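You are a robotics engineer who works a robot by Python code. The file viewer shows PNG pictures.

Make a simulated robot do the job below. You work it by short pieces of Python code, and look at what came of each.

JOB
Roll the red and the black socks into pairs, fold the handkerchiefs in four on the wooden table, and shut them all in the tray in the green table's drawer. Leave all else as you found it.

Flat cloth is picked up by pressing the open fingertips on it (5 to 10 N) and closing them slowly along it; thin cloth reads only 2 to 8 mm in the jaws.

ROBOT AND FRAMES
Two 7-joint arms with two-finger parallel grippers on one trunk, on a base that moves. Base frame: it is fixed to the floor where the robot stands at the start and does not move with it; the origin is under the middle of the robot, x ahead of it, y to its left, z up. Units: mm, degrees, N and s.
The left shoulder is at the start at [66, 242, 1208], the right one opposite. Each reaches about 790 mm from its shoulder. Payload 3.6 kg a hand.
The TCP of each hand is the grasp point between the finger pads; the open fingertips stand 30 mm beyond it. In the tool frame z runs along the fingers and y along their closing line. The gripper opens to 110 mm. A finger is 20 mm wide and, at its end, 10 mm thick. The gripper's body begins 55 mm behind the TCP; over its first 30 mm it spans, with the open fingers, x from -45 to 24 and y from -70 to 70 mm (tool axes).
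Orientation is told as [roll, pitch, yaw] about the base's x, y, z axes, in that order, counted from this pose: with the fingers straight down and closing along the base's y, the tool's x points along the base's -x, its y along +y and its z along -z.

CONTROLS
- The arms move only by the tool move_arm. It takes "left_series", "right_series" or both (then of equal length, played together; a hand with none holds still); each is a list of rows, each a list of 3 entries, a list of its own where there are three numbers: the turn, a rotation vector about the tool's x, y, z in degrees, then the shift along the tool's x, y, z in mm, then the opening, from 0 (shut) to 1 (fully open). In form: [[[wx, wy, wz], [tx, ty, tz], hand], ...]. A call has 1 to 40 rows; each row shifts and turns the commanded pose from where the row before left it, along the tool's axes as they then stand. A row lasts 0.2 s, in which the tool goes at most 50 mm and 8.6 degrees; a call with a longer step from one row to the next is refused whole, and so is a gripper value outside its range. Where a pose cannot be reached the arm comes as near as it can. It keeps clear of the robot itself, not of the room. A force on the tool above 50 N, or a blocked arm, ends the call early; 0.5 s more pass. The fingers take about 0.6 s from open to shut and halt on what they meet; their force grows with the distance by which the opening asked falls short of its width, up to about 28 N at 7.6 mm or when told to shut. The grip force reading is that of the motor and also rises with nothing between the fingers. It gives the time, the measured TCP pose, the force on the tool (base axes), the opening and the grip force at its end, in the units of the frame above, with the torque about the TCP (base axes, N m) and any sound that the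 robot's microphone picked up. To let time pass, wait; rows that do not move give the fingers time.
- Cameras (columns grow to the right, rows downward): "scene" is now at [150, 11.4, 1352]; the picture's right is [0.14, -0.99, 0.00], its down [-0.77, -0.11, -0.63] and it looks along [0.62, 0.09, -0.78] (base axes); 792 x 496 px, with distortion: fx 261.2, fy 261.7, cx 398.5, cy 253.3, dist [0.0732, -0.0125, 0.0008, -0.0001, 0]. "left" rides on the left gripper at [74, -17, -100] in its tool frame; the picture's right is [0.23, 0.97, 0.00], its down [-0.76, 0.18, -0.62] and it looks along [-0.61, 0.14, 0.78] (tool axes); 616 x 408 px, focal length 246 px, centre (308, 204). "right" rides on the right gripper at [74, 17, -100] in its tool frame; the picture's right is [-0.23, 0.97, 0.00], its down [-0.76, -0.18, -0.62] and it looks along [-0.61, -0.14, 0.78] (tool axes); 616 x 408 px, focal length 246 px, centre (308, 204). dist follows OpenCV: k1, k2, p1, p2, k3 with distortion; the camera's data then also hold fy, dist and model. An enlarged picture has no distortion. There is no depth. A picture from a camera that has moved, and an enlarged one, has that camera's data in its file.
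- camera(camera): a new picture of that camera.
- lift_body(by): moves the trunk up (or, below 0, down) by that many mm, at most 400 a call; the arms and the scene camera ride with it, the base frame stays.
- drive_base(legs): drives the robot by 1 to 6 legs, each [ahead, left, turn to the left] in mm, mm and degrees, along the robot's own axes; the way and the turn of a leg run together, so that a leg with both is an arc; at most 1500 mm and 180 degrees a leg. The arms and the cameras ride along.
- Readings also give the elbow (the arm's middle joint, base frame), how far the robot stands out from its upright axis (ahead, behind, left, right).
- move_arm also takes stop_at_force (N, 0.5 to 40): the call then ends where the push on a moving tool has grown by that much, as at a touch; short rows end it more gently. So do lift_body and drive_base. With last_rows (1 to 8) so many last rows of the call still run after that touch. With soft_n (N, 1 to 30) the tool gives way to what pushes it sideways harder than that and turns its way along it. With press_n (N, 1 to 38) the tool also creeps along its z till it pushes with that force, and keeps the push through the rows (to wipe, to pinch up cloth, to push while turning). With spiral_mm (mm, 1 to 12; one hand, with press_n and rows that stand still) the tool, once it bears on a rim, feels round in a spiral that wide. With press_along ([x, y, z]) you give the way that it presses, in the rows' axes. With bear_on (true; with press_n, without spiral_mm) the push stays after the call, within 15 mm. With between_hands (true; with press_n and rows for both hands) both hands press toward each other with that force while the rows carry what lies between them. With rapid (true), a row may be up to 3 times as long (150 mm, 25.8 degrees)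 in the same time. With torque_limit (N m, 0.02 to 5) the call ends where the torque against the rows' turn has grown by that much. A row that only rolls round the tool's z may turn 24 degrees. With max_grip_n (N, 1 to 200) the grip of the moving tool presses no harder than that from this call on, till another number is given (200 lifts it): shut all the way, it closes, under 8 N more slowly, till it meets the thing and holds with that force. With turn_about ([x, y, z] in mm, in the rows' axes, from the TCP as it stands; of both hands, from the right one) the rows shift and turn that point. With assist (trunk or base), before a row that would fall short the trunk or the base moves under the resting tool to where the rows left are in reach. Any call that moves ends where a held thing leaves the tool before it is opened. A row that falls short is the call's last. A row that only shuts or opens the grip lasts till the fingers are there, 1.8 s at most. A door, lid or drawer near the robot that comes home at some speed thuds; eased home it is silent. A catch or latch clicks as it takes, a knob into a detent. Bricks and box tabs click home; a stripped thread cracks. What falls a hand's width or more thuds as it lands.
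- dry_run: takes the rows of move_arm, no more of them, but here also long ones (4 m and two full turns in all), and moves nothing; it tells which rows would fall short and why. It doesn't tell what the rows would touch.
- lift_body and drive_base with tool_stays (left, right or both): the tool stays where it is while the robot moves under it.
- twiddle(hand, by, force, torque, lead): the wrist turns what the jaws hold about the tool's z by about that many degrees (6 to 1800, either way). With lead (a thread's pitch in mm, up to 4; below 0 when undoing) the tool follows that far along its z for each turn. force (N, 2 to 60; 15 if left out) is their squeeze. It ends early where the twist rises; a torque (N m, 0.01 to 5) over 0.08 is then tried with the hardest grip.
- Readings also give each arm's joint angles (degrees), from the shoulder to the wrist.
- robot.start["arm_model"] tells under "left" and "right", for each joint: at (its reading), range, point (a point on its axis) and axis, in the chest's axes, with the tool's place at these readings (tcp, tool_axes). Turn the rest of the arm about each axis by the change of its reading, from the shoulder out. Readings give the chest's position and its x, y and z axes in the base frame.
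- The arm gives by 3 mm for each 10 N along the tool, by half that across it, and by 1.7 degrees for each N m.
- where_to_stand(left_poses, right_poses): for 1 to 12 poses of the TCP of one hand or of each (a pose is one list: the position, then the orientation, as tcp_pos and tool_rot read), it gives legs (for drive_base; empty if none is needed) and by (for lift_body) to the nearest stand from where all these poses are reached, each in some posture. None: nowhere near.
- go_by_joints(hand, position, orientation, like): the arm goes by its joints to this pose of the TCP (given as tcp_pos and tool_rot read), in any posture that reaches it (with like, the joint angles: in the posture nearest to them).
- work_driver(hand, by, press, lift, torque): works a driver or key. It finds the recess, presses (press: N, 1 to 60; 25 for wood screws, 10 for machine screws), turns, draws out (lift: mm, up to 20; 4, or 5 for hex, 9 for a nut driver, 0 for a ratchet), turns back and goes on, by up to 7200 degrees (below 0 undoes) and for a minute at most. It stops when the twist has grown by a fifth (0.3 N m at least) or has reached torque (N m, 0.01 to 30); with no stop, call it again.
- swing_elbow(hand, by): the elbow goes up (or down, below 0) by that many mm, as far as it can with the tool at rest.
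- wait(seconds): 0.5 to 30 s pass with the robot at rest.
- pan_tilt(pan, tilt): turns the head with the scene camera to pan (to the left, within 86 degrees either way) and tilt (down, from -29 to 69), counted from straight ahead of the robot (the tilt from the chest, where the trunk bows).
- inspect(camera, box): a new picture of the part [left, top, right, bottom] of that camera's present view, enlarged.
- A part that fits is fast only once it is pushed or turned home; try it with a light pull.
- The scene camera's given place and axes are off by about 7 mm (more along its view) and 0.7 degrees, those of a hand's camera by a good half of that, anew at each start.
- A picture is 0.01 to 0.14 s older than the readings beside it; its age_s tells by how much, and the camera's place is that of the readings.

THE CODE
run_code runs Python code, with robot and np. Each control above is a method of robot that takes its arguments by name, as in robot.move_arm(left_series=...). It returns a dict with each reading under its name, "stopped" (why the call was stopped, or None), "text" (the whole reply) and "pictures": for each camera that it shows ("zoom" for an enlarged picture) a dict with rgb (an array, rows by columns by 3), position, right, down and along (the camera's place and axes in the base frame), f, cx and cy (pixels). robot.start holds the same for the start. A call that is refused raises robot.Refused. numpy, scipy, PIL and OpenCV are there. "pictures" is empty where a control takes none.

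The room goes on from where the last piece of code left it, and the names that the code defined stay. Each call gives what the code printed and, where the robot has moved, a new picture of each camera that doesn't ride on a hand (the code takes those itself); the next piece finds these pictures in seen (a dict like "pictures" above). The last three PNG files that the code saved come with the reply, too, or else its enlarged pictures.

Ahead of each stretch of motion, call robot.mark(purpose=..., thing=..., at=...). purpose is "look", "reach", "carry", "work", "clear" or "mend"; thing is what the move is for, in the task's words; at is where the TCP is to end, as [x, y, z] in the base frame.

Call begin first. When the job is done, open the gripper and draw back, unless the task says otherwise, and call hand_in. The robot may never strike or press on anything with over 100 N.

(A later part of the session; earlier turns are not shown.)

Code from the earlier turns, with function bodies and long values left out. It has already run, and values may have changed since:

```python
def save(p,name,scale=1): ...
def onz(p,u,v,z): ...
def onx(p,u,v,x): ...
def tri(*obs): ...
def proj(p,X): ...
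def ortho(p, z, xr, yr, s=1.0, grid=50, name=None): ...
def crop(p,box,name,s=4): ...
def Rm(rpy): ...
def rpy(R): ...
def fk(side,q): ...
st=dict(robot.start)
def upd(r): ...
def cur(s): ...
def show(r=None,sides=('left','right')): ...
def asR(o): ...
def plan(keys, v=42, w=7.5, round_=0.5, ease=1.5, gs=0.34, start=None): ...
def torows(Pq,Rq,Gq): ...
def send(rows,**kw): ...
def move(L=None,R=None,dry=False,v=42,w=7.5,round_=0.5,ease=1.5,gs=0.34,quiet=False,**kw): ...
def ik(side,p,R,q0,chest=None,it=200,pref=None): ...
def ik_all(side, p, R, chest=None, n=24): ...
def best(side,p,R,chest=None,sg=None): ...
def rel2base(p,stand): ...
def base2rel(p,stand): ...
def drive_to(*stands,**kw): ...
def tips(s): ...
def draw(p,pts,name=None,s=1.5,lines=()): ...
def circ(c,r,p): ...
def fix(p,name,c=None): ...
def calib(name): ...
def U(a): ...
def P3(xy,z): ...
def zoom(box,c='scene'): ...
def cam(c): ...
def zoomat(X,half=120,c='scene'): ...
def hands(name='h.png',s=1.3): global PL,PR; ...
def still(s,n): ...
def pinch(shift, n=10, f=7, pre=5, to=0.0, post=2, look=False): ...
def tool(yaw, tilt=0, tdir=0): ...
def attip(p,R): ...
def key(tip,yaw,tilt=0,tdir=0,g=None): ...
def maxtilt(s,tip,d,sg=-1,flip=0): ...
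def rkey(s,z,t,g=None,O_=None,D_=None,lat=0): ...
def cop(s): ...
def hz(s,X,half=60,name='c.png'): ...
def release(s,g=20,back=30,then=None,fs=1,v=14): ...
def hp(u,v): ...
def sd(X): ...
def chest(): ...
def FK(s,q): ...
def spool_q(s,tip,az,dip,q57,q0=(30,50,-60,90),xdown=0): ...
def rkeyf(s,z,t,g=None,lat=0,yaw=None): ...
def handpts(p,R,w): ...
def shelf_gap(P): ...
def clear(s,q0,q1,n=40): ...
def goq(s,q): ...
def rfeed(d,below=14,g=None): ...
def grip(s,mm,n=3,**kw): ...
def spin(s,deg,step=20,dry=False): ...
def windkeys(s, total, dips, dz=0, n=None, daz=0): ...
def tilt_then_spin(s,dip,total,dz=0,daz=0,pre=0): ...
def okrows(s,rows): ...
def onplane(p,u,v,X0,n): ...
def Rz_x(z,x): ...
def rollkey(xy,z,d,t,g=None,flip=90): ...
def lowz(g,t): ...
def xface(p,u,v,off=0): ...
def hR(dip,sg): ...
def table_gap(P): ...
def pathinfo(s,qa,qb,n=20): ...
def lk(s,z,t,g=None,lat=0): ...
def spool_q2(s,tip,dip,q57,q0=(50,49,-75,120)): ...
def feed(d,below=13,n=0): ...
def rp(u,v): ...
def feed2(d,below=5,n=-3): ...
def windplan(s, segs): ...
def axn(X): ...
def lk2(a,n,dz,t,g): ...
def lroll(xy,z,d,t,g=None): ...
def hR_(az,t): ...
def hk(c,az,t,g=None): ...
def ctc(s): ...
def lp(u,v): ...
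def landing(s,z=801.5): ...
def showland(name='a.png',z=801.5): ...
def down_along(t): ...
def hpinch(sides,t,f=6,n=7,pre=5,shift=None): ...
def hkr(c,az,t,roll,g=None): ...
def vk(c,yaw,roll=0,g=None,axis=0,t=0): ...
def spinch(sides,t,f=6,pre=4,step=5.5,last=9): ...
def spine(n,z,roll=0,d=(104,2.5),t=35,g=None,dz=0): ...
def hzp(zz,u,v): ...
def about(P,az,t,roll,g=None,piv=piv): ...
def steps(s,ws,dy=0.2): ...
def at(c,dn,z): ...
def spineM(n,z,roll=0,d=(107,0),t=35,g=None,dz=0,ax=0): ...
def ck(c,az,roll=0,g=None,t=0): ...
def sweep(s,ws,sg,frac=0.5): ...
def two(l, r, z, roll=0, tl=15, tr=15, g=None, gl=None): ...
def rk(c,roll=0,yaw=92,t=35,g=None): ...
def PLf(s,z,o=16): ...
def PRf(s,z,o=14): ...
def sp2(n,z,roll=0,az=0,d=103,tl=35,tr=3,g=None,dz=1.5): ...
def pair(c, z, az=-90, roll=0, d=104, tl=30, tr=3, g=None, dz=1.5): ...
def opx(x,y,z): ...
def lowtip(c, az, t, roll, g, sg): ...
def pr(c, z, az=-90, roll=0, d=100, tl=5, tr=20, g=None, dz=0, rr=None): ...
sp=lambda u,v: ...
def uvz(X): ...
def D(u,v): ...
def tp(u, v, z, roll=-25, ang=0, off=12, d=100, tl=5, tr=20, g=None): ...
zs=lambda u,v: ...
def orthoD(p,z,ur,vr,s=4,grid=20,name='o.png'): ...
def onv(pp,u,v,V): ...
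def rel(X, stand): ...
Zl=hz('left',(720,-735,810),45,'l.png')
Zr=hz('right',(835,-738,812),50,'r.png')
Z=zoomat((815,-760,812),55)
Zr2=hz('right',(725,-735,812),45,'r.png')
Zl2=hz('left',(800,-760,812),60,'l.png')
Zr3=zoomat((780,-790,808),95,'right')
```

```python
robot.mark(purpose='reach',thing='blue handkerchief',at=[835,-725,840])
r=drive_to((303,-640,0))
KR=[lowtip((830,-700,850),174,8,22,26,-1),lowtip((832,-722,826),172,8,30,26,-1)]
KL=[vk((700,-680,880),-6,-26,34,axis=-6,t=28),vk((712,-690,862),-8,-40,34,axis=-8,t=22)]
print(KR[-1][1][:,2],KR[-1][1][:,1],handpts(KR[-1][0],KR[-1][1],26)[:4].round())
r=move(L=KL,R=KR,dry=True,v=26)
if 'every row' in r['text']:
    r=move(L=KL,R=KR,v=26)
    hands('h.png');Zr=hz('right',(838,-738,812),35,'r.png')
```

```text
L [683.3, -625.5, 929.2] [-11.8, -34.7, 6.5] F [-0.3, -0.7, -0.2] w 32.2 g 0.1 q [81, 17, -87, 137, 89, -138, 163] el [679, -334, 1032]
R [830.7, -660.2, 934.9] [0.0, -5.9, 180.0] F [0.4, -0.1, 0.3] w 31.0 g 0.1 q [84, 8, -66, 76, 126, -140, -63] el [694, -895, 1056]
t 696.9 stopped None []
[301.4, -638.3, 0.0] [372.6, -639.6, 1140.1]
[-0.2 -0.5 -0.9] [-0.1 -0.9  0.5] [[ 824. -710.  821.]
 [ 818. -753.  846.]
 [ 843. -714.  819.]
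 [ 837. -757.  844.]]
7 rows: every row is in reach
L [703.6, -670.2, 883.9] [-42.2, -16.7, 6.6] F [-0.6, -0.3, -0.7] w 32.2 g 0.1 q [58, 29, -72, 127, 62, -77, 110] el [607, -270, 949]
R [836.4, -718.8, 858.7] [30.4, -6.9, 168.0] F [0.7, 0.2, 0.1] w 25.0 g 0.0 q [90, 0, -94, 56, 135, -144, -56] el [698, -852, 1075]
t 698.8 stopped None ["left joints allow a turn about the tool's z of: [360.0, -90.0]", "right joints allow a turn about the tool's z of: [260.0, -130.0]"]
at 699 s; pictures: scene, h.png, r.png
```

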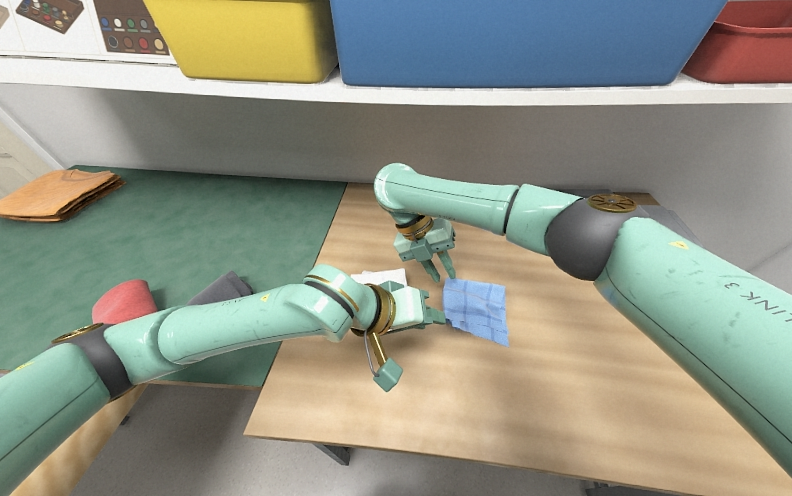

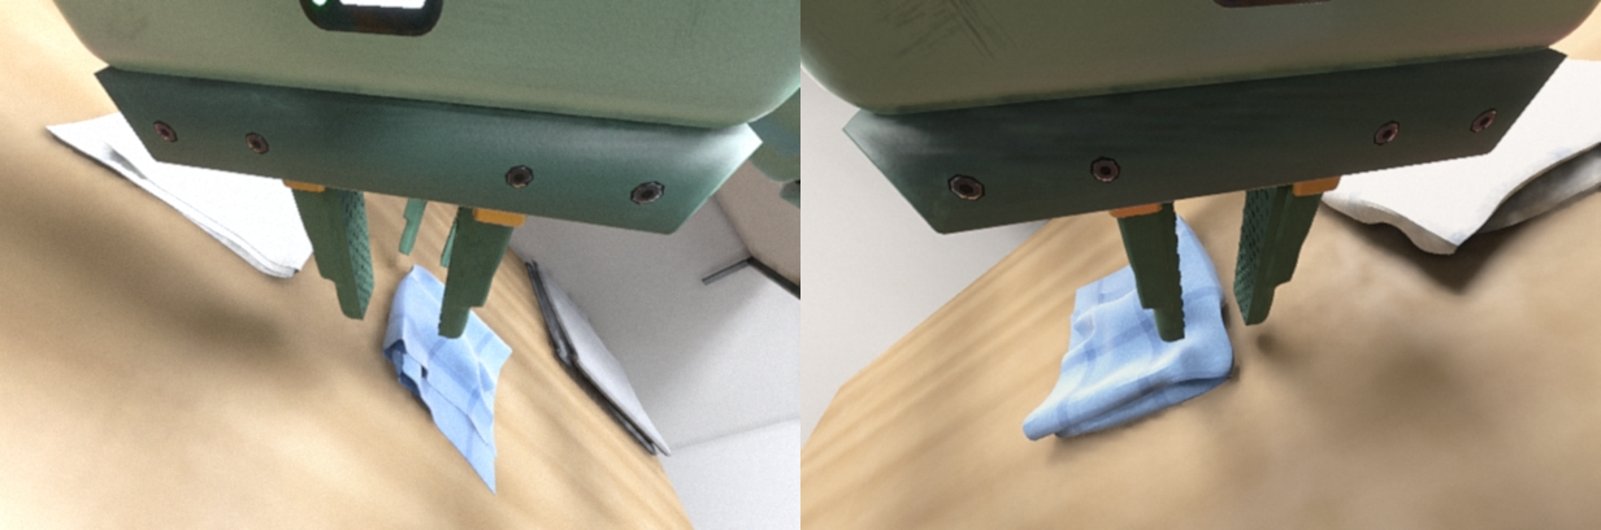

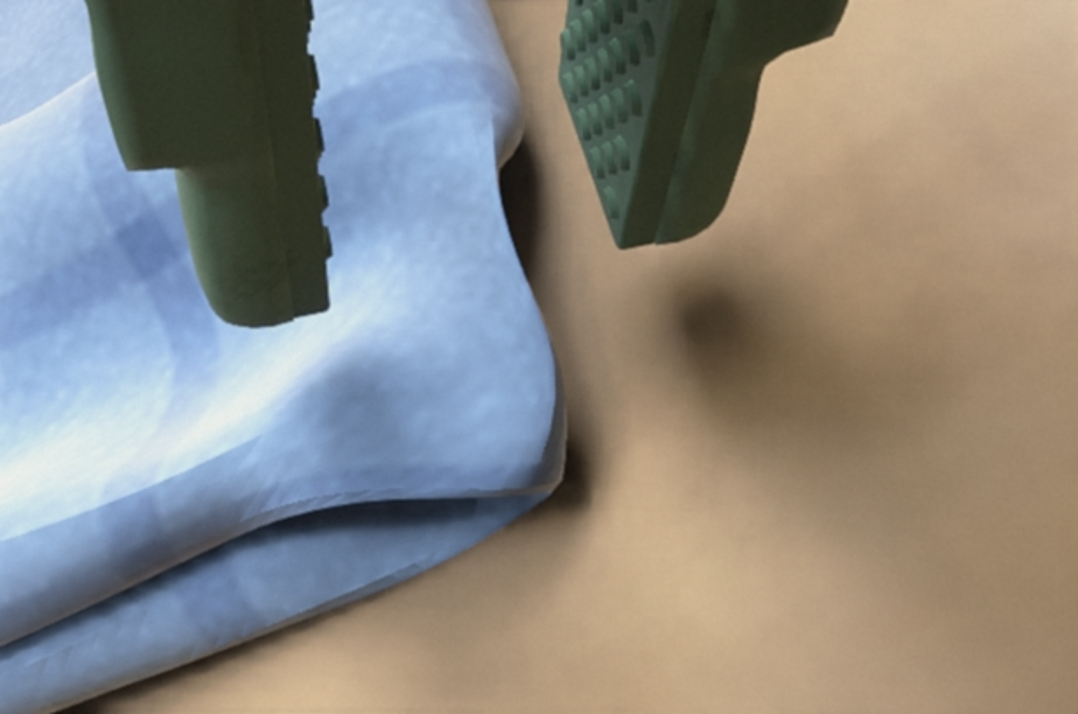

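```python
KR=[lowtip((835,-731,813),172,8,32,26,-1),lowtip((836,-736,808),172,8,32,26,-1)]
print(handpts(KR[-1][0],KR[-1][1],26)[:,2].round())
robot.mark(purpose='reach',thing='blue handkerchief',at=KR[-1][0].tolist())
r=move(R=KR,v=9)
Zr=hz('right',(842,-742,812),30,'r.png');Z=zoomat((825,-750,815),45);save(Z,'z.png',1.0)
```

```text
[803. 829. 800. 827. 853. 891. 930. 968. 845. 883. 922. 959. 894. 931.]
R [840.9, -732.3, 840.0] [31.9, -6.7, 167.7] F [0.8, 0.1, 0.3] w 25.0 g 0.2 q [88, 0, -94, 54, 131, -143, -59] el [695, -852, 1061]
t 700.2 stopped None ["right joints allow a turn about the tool's z of: [260.0, -120.0]"]
at 700 s; pictures: scene, r.png, z.png
```

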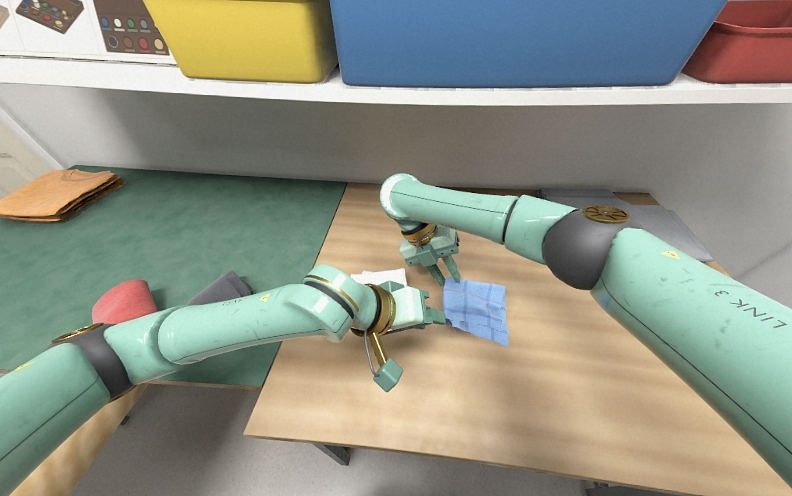

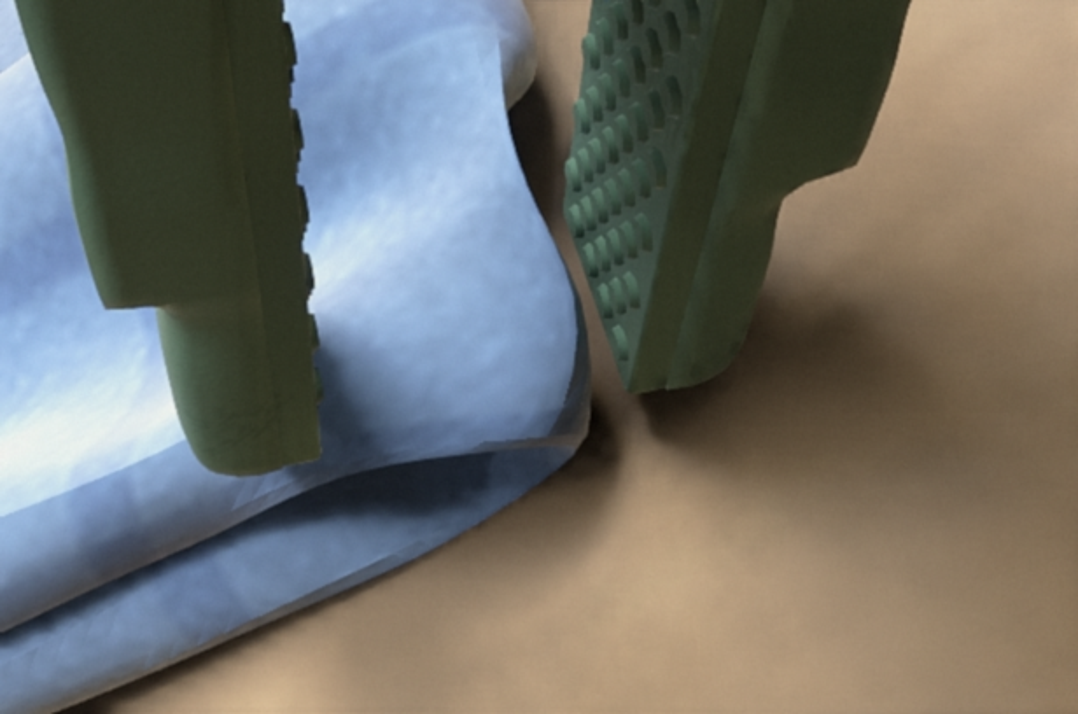

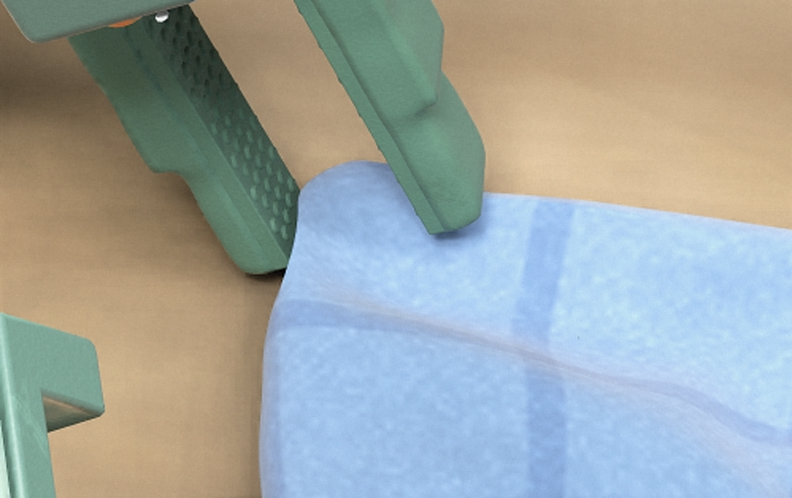

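```python
KR=[lowtip((835.5,-741,807.5),172,8,32,20,-1),lowtip((835,-745,807.5),172,8,32,10,-1),lowtip((835,-746,807.5),172,8,32,3,-1)]
r=move(R=KR,v=6,gs=0.06,quiet=True)
r=send({'right':[[[0,0,0],[0,0,0],0]]});show(r,('right',));print(ctc('right'))
Zr=hz('right',(842,-746,812),30,'r.png')
if st['right_width']>1.5:
    c=ctc('right')
    KR=[hkr((c[0]-1,c[1]+1,822),172,12,33),hkr((c[0]-5,c[1]+3,858),172,22,34)]
    r=move(R=KR,dry=True,v=14)
    if 'every row' in r['text']:
        robot.mark(purpose='carry',thing='blue handkerchief',at=KR[-1][0].tolist())
        r=move(R=KR,v=14)
        Zl=hz('left',(740,-745,820),45,'l.png');Z=zoomat((775,-770,820),85);save(Z,'z.png',1.2)
```

```text
R [841.3, -731.9, 834.6] [33.0, -6.8, 167.8] F [0.5, -1.4, 6.6] w 2.8 g 27.8 q [87, -1, -94, 51, 130, -144, -60] el [693, -845, 1058]
t 703.4 stopped None ["right joints allow a turn about the tool's z of: [260.0, -120.0]"]
[ 844.6 -749.3  808.4]
6 rows: every row is in reach
R [844.0, -729.8, 882.5] [35.3, -18.3, 159.1] F [0.7, -0.2, 0.1] w 2.5 g 27.5 q [93, -10, -102, 29, 161, -159, -57] el [691, -800, 1088]
t 705.1 stopped None ["right joints allow a turn about the tool's z of: [230.0, -120.0]"]
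at 705 s; pictures: scene, r.png, l.png, z.png
```

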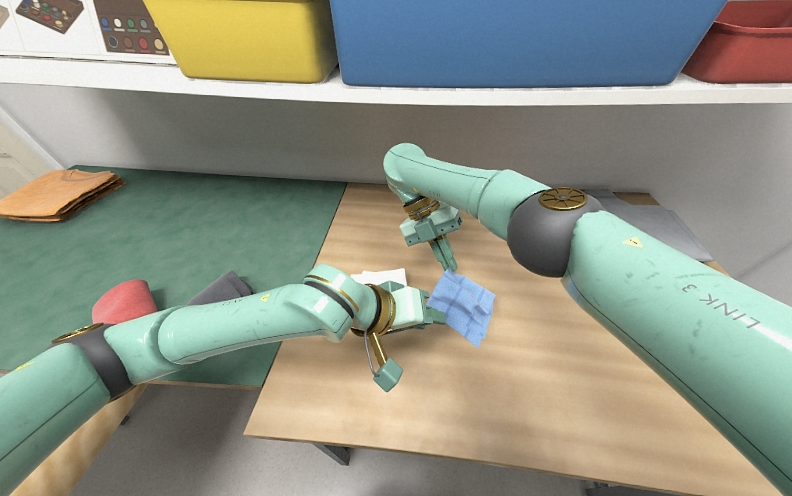

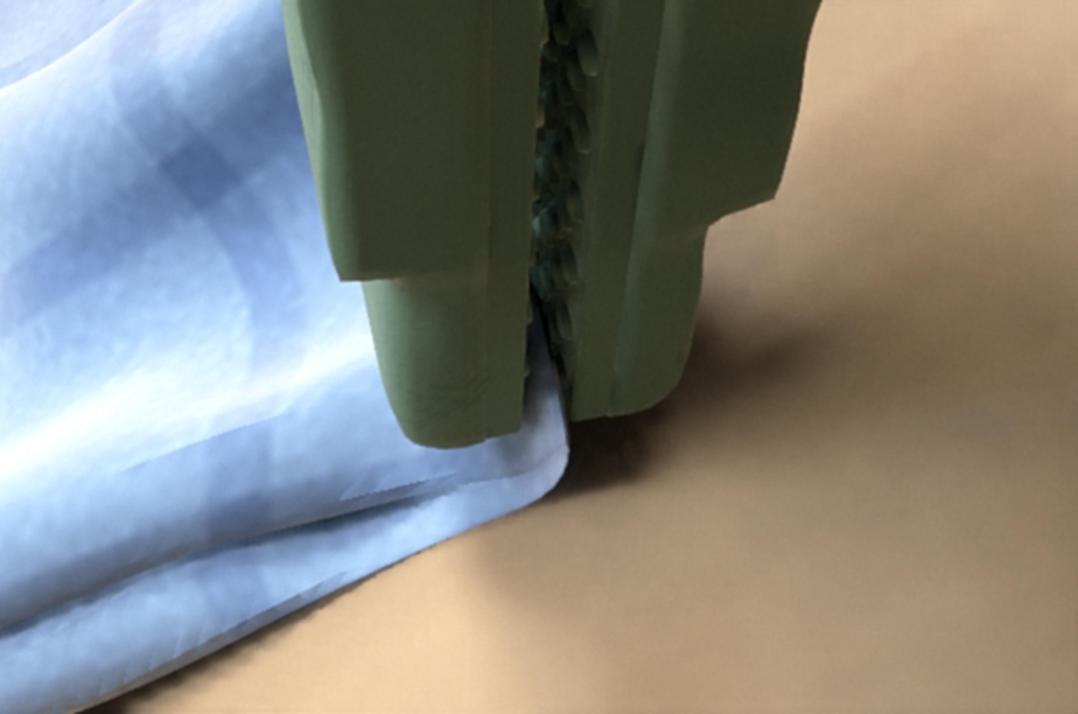

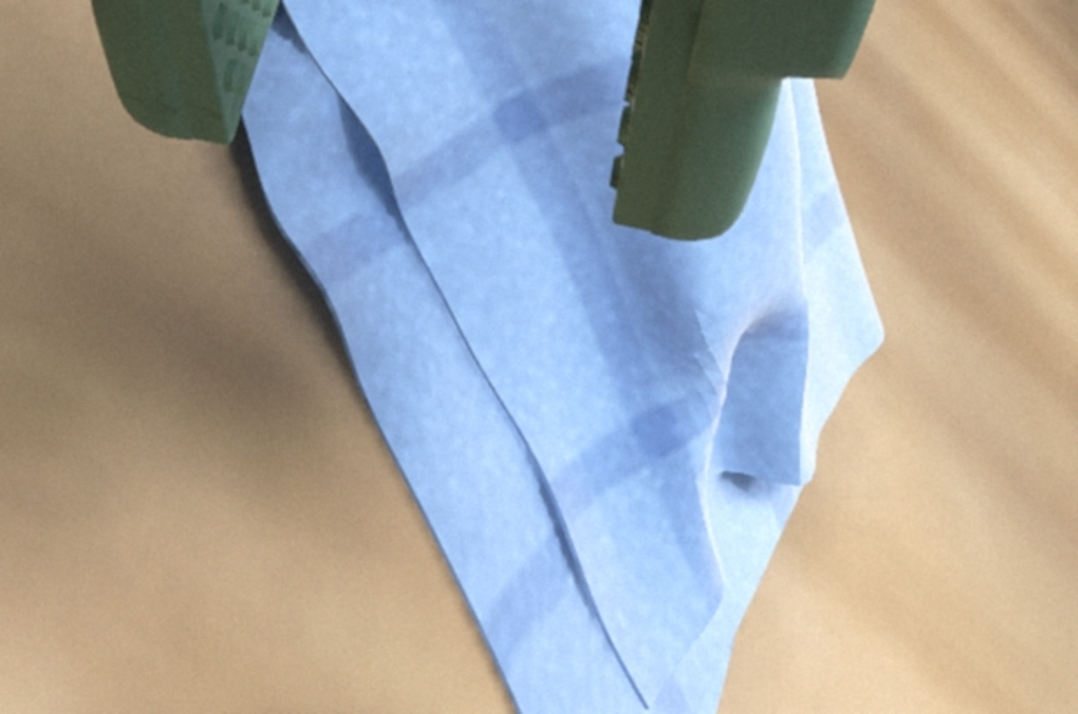

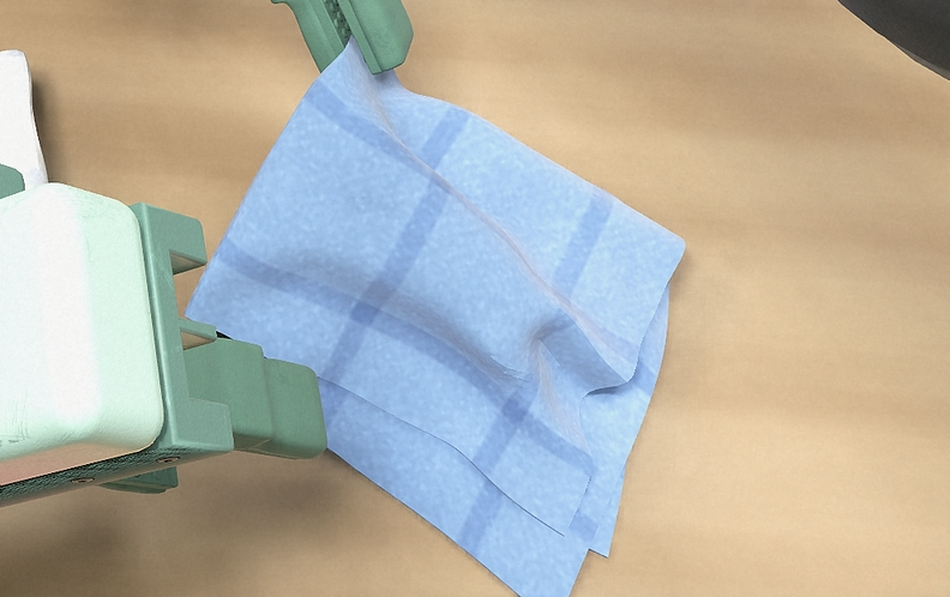

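```python
Zl=hz('left',(748,-700,835),40,'l.png');hands('h.png')
```

```text
at 705 s; pictures: l.png, h.png
```

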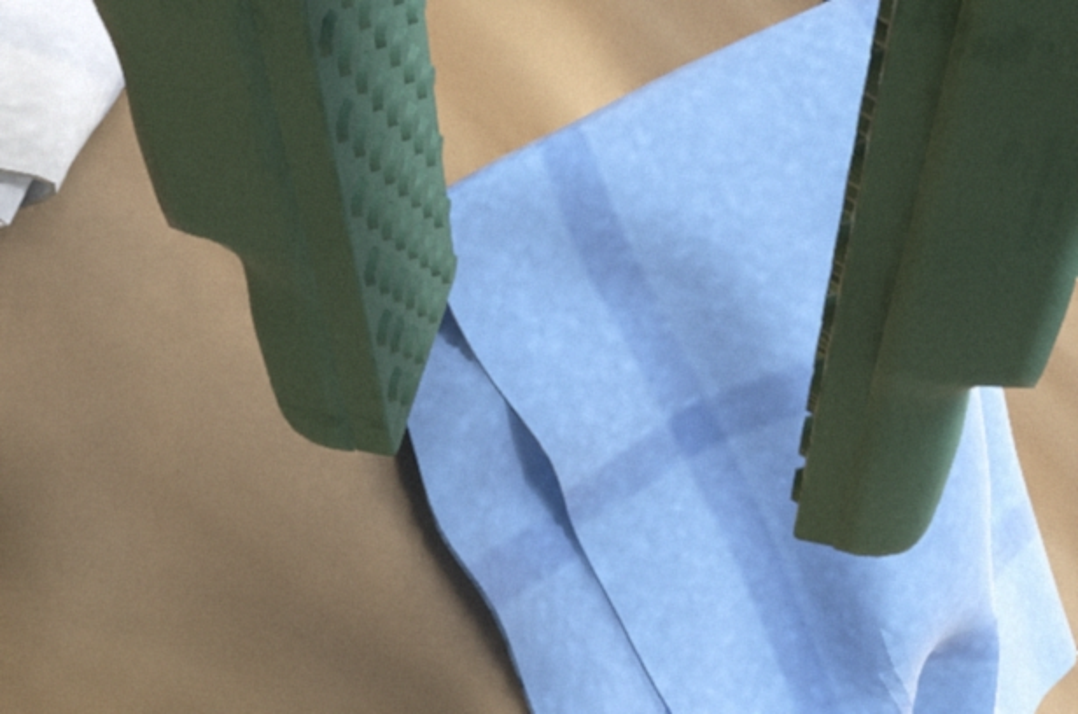

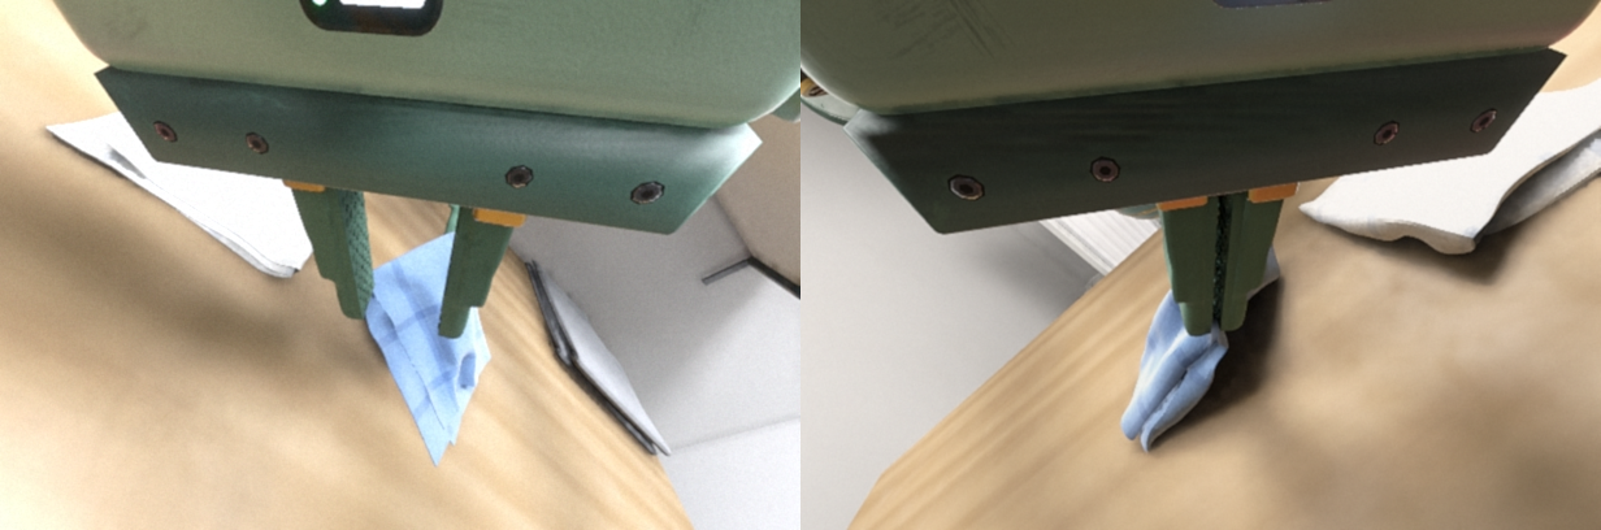

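```python
z2=lambda u,v:(Z,u/1.2,v/1.2)
for k,(a,b) in {'stripe at spine':((565,133),(228,246)),'stripe crossing':((690,425),(365,316)),'outer edge stripe':((568,510),(337,388)),'apex (extrapolated)':((392,220),(186,316))}.items(): print(k,tri(hzp(Zl,*a),z2(*b)))
Zr=hz('right',(755,-700,815),45,'r.png')
```

```text
stripe at spine (array([ 780.5, -695.9,  839.7]), [2.2, 2.2])
stripe crossing (array([ 768.4, -734.3,  824.9]), [2.5, 2.5])
outer edge stripe (array([ 753.2, -725.9,  813.2]), [3.2, 3.2])
apex (extrapolated) (array([ 769.3, -685.6,  820.9]), [1.6, 1.6])
at 705 s; pictures: r.png
```

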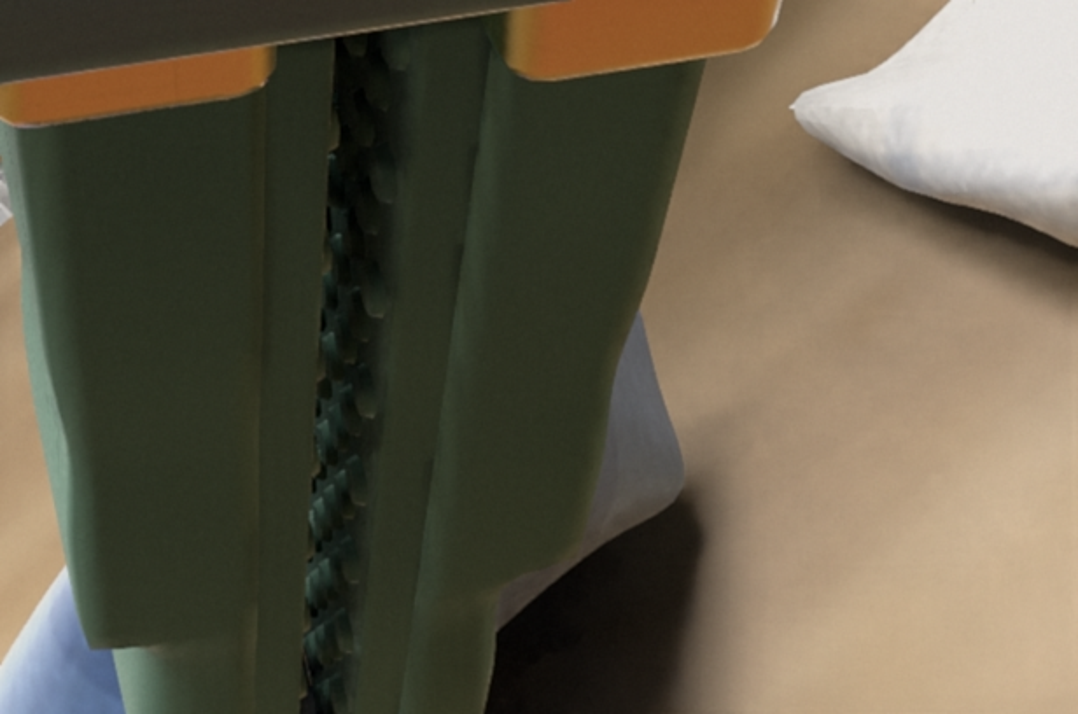

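```python
KL=[vk((728,-672,858),-25,-36,30,axis=-25,t=24),vk((750,-672,840),-36,-33,28,axis=-36,t=24)]
kf=lowtip((757,-695,809),-36,24,-33,26,1)
print(handpts(kf[0],kf[1],26).round())
r=move(L=KL+[kf],dry=True,v=20)
if 'every row' in r['text']:
    robot.mark(purpose='reach',thing='blue handkerchief',at=KL[-1][0].tolist())
    r=move(L=KL,v=20)
    Zl=hz('left',(760,-695,818),35,'l.png');Z=zoomat((775,-720,820),60);save(Z,'z.png',1.2)
```

```text
[[ 747. -724.  833.]
 [ 772. -690.  806.]
 [ 730. -717.  826.]
 [ 754. -683.  799.]
 [ 751. -714.  936.]
 [ 749. -685.  970.]
 [ 822. -617.  857.]
 [ 820. -588.  892.]
 [ 691. -690.  912.]
 [ 689. -661.  947.]
 [ 762. -592.  834.]
 [ 760. -563.  868.]
 [ 646. -610.  902.]
 [ 681. -563.  864.]]
8 rows: every row is in reach
L [748.9, -653.3, 863.0] [-35.8, -20.0, -22.5] F [-0.5, -0.2, -0.8] w 29.2 g 0.2 q [67, 30, -74, 109, 92, -68, 60] el [631, -264, 986]
t 706.7 stopped None ["left joints allow a turn about the tool's z of: [230.0, -110.0]"]
at 707 s; pictures: scene, l.png, z.png
```

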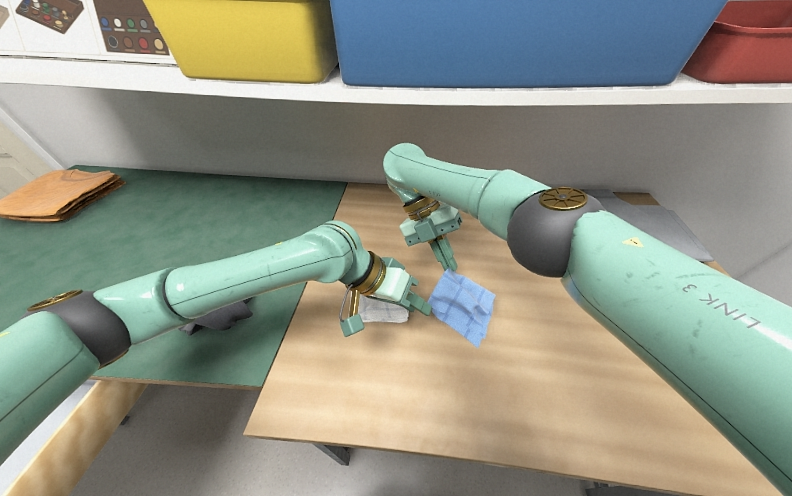

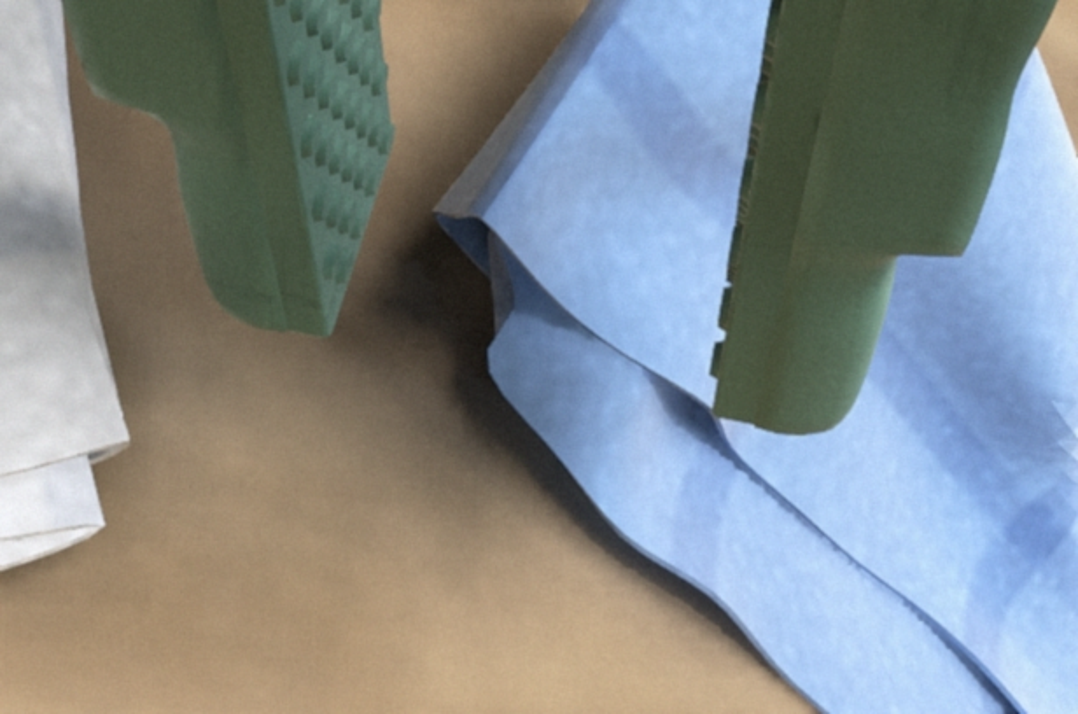

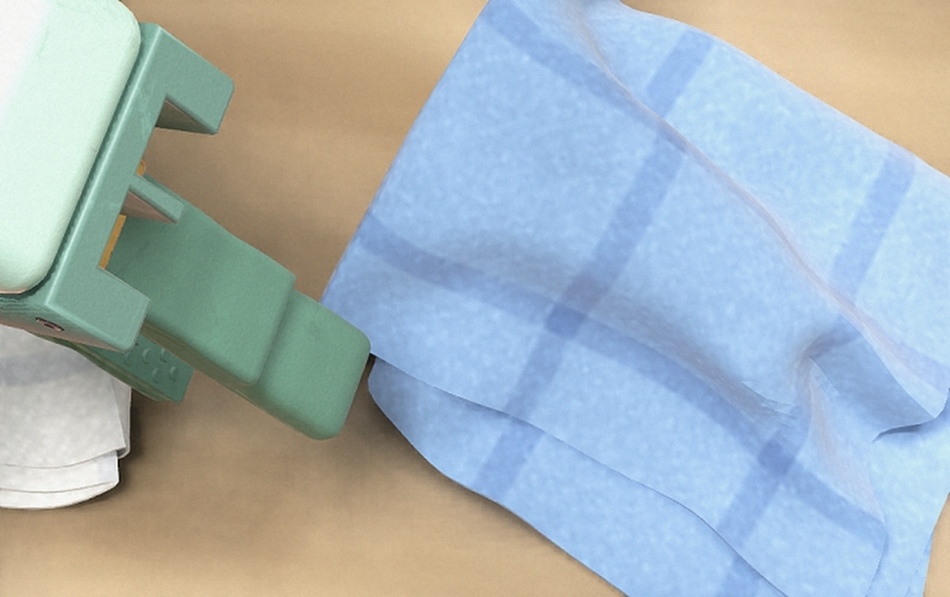

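```python
z2=lambda u,v:(Z,u/1.2,v/1.2)
for k,(a,b) in {'inner tip':((490,370),(370,392)),'inner tip2':((490,352),(369,378)),'stripe at spine':((603,20),(366,213)),'inner edge stripe':((705,590),(487,492)),'outer edge stripe':((735,455),(520,422))}.items(): print(k,tri(hzp(Zl,*a),z2(*b)))
for z_ in(803,808,820,826): print(z_,onz(*hzp(Zl,435,211),z_),onz(*hzp(Zl,484,219),z_))
```

```text
inner tip (array([ 763.2, -698.4,  807.9]), [1.8, 1.8])
inner tip2 (array([ 765.3, -698.3,  808.9]), [1.4, 1.4])
stripe at spine (array([ 784. , -696. ,  839.9]), [1.7, 1.7])
inner edge stripe (array([ 740.8, -719.9,  807.3]), [1.1, 1.1])
outer edge stripe (array([ 753.9, -726.9,  812.2]), [1.6, 1.6])
803 [ 791.2 -704.1  803. ] [ 791.8 -711.9  803. ]
808 [ 786.2 -698.5  808. ] [ 786.7 -706.   808. ]
820 [ 774.2 -685.2  820. ] [ 774.6 -691.9  820. ]
826 [ 768.1 -678.6  826. ] [ 768.6 -684.8  826. ]
at 707 s; pictures: none, as the robot has not moved
```

```python
c=ctc('right')
KR=[hkr((c[0]+7,c[1]+1,838),164,15,33),hkr((c[0]+13,c[1]+2,818),154,8,32)]
KL=[vk((742,-668,846),-36,-32,26,axis=-36,t=20),vk((738,-668,846),-34,-30,26,axis=-34,t=16)]
r=move(L=KL,R=KR,dry=True,v=14)
if 'every row' in r['text']:
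    robot.mark(purpose='mend',thing='blue handkerchief',at=KR[-1][0].tolist())
    r=move(L=KL,R=KR,v=14)
    Zl=hz('left',(752,-698,815),38,'l.png');Z=zoomat((775,-730,815),70);save(Z,'z.png',1.2)
```

```text
5 rows: every row is in reach
L [738.8, -651.5, 870.5] [-30.7, -13.8, -25.6] F [-0.3, -0.2, -0.7] w 26.2 g 0.1 q [73, 28, -77, 108, 99, -77, 66] el [649, -275, 1008]
R [854.3, -727.0, 844.3] [32.4, -6.7, 149.9] F [0.7, -0.3, 0.0] w 2.5 g 28.1 q [90, -8, -102, 32, 141, -138, -58] el [690, -809, 1075]
t 708.2 stopped None ["left joints allow a turn about the tool's z of: [240.0, -110.0]", "right joints allow a turn about the tool's z of: [240.0, -130.0]"]
at 708 s; pictures: scene, l.png, z.png
```

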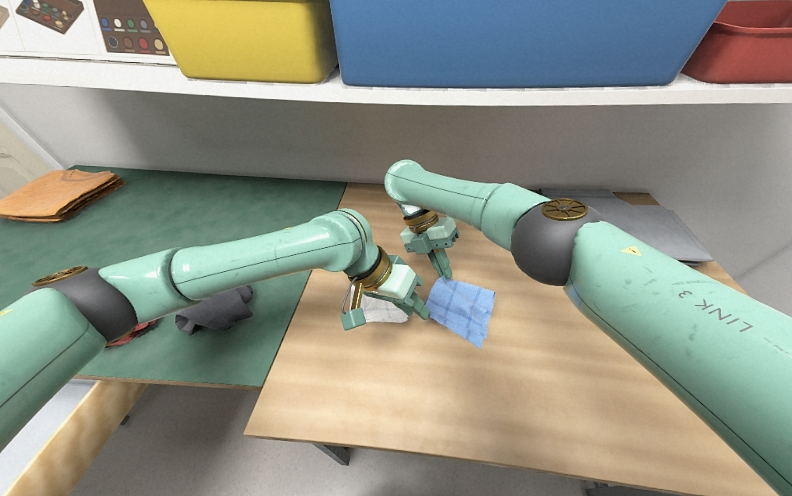

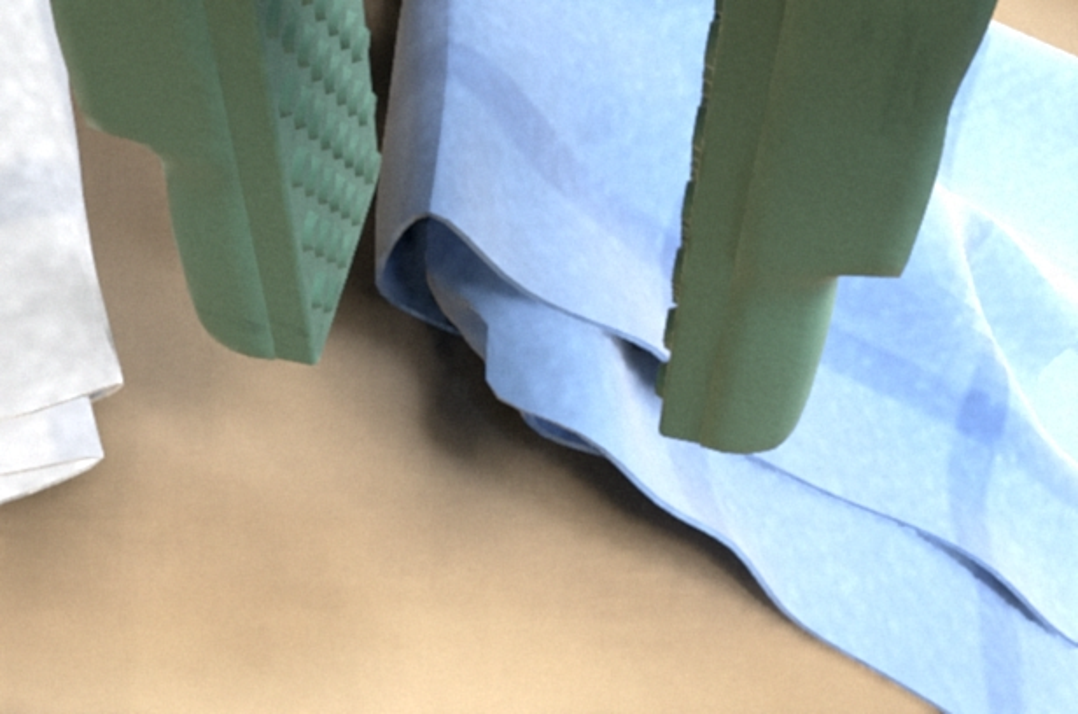

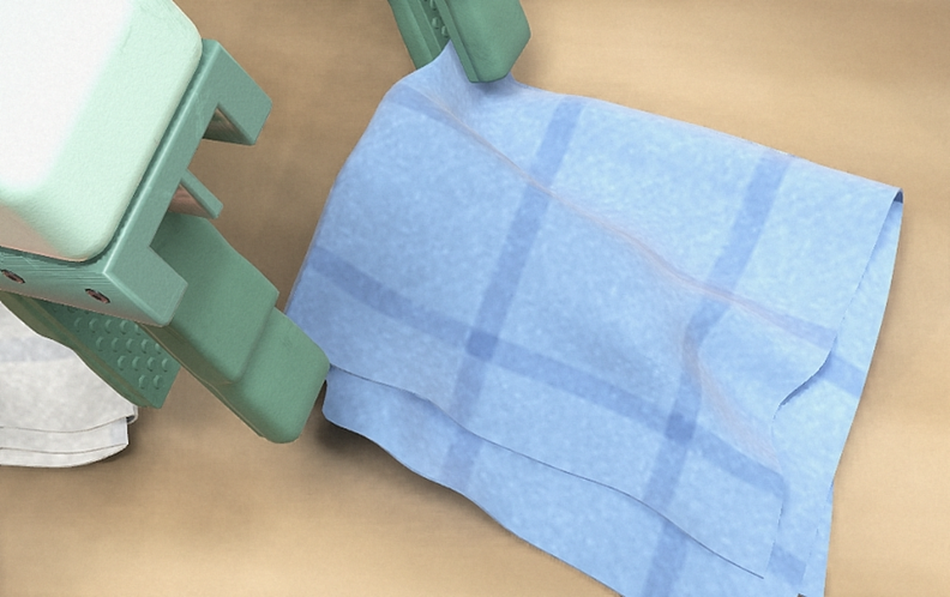

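```python
z2=lambda u,v:(Z,u/1.2,v/1.2)
T={}
for k,(a,b) in {'inner tip':((497,397),(326,418)),'tip2':((487,378),(323,408)),'outer edge':((665,357),(415,393)),'inner edge stripe':((705,528),(458,490))}.items(): T[k]=tri(hzp(Zl,*a),z2(*b));print(k,T[k])
print('L3 low',onz(*hzp(Zl,527,420),803),'outer low',onz(*hzp(Zl,380,283),805),'apex',onz(*hzp(Zl,430,214),823))
tip=T['inner tip'][0]
cen=tip+2*U(-26)
KL=[lowtip((cen[0]+3,cen[1]+12,822),-27,10,-30,24,1),lowtip((cen[0]+1.5,cen[1]+3,808.5),-27,8,-32,24,1)]
print(cen,handpts(KL[-1][0],KL[-1][1],24)[:,2].round())
r=move(L=KL,dry=True,v=12)
```

```text
inner tip (array([ 747.1, -692.9,  812.1]), [1.2, 1.2])
tip2 (array([ 749.4, -692.4,  812.2]), [1.0, 1.0])
outer edge (array([ 749.5, -712.5,  818.5]), [0.8, 0.8])
inner edge stripe (array([ 734.3, -722.2,  805.3]), [2.2, 2.2])
L3 low [ 751.2 -704.7  803. ] outer low [ 766.7 -688.2  805. ] apex [ 763.  -682.4  823. ]
[ 748.9 -693.8  812.1] [829. 803. 826. 801. 930. 967. 853. 891. 922. 959. 845. 883. 931. 894.]
6 rows: every row is in reach
at 708 s; pictures: scene
```

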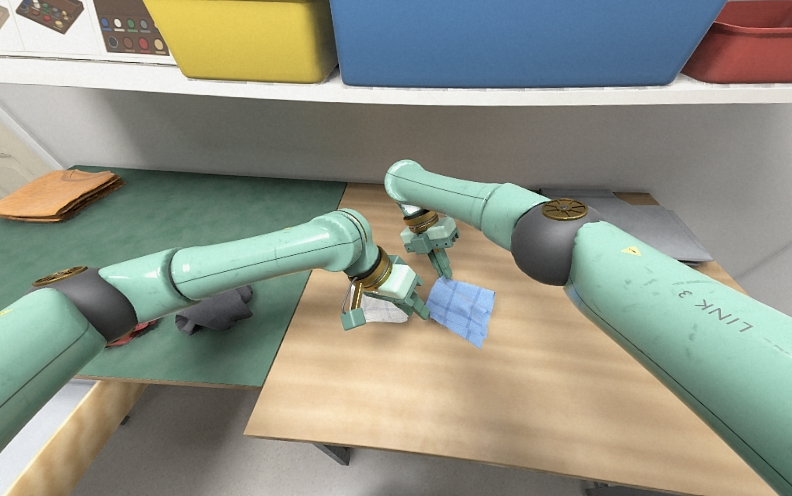

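```python
cen=tip+0.5*U(-27);n_=U(63)
def lt(s,z,g): q=cen+s*n_;return lowtip((q[0],q[1],z),-27,9,-34,g,1)
KL=[lt(12,822,24),lt(4,809.5,24),lt(-2,808.5,24)]
robot.mark(purpose='reach',thing='blue handkerchief',at=KL[-1][0].tolist())
r=move(L=KL,v=[14,12,8],round_=0.35)
Zl=hz('left',(748,-698,812),28,'l.png');Z=zoomat((752,-705,815),40);save(Z,'z.png',1.0)
```

```text
L [745.9, -686.3, 840.2] [-34.2, -7.2, -22.0] F [-0.4, 0.2, -0.5] w 23.2 g 0.1 q [71, 21, -78, 97, 101, -75, 65] el [655, -313, 991]
t 709.5 stopped None ["left joints allow a turn about the tool's z of: [240.0, -110.0]"]
at 710 s; pictures: scene, l.png, z.png
```

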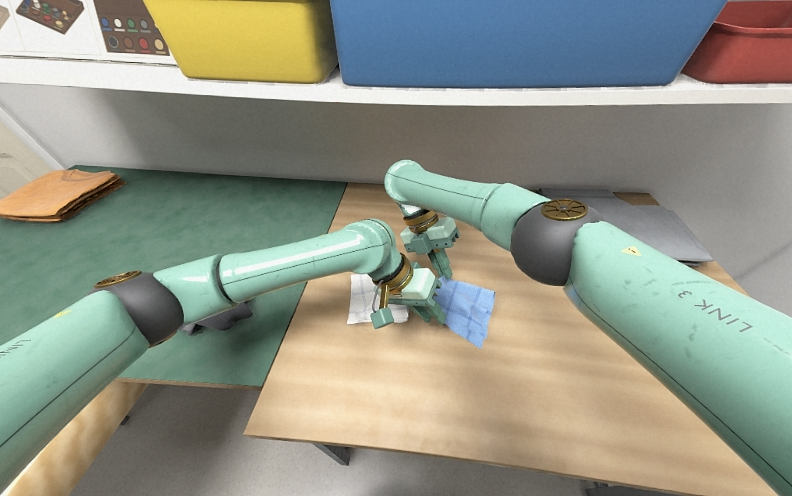

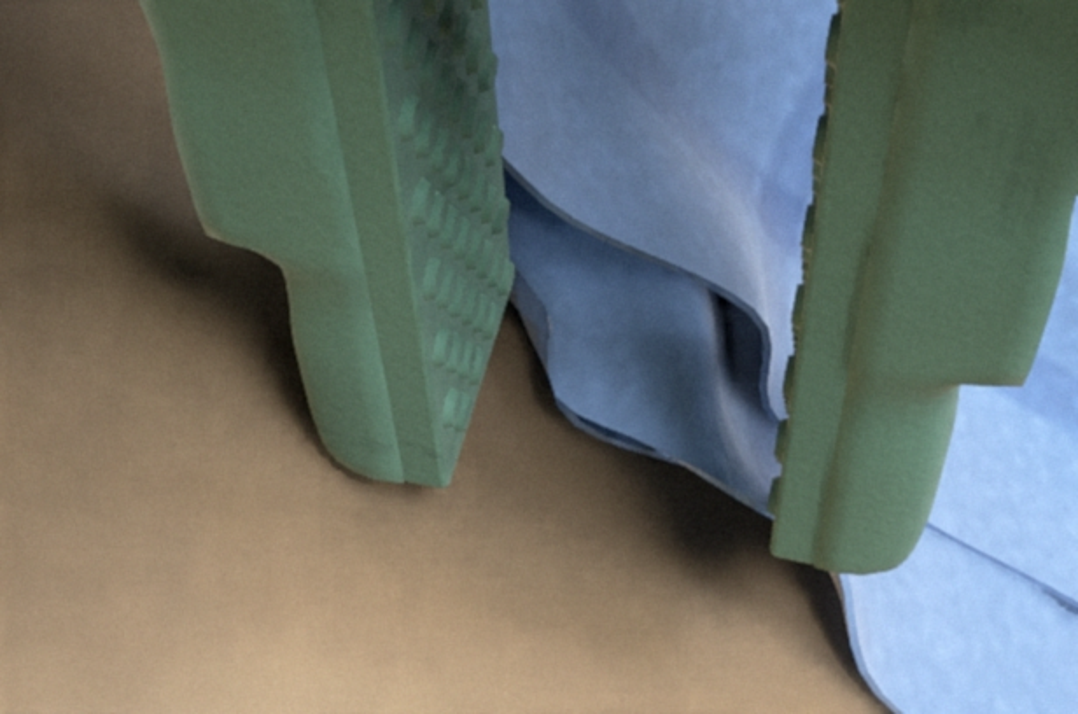

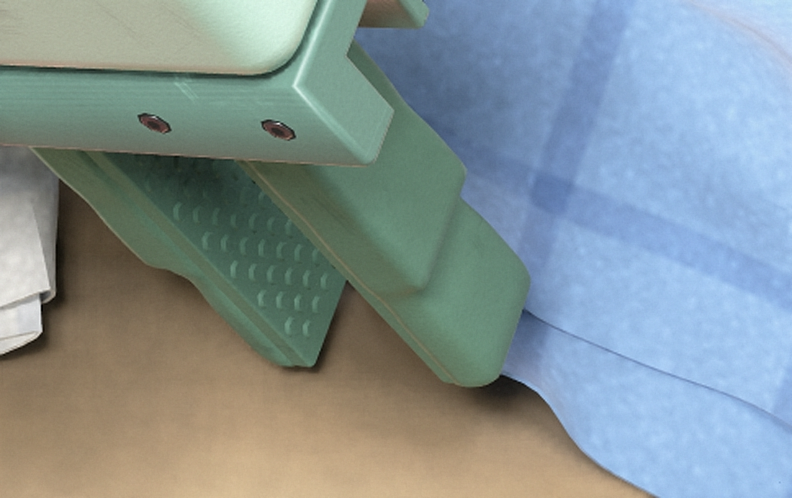

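```python
def lt2(s,z,g,roll): q=cen+s*n_;return lowtip((q[0],q[1],z),-27,9,roll,g,1)
KL=[lt2(-6,807.8,18,-28),lt2(-12,807.3,10,-25),lt2(-18,807.3,3,-25)]
r=move(L=KL,v=6,gs=0.05,quiet=True)
r=send({'left':[[[0,0,0],[0,0,0],0]]});show(r,('left',));print(ctc('left'),ctc('right'))
Zl=hz('left',(742,-708,810),28,'l.png');Z=zoomat((775,-745,815),75);save(Z,'z.png',1.0)
```

```text
L [739.9, -696.8, 834.8] [-25.3, -8.1, -23.2] F [-0.6, 0.0, 1.0] w 1.8 g 27.6 q [75, 17, -83, 98, 96, -80, 75] el [668, -335, 1005]
t 712.9 stopped None ["left joints allow a turn about the tool's z of: [240.0, -100.0]"]
[ 729.3 -706.2  806.5] [ 852.  -744.4  818. ]
at 713 s; pictures: scene, l.png, z.png
```

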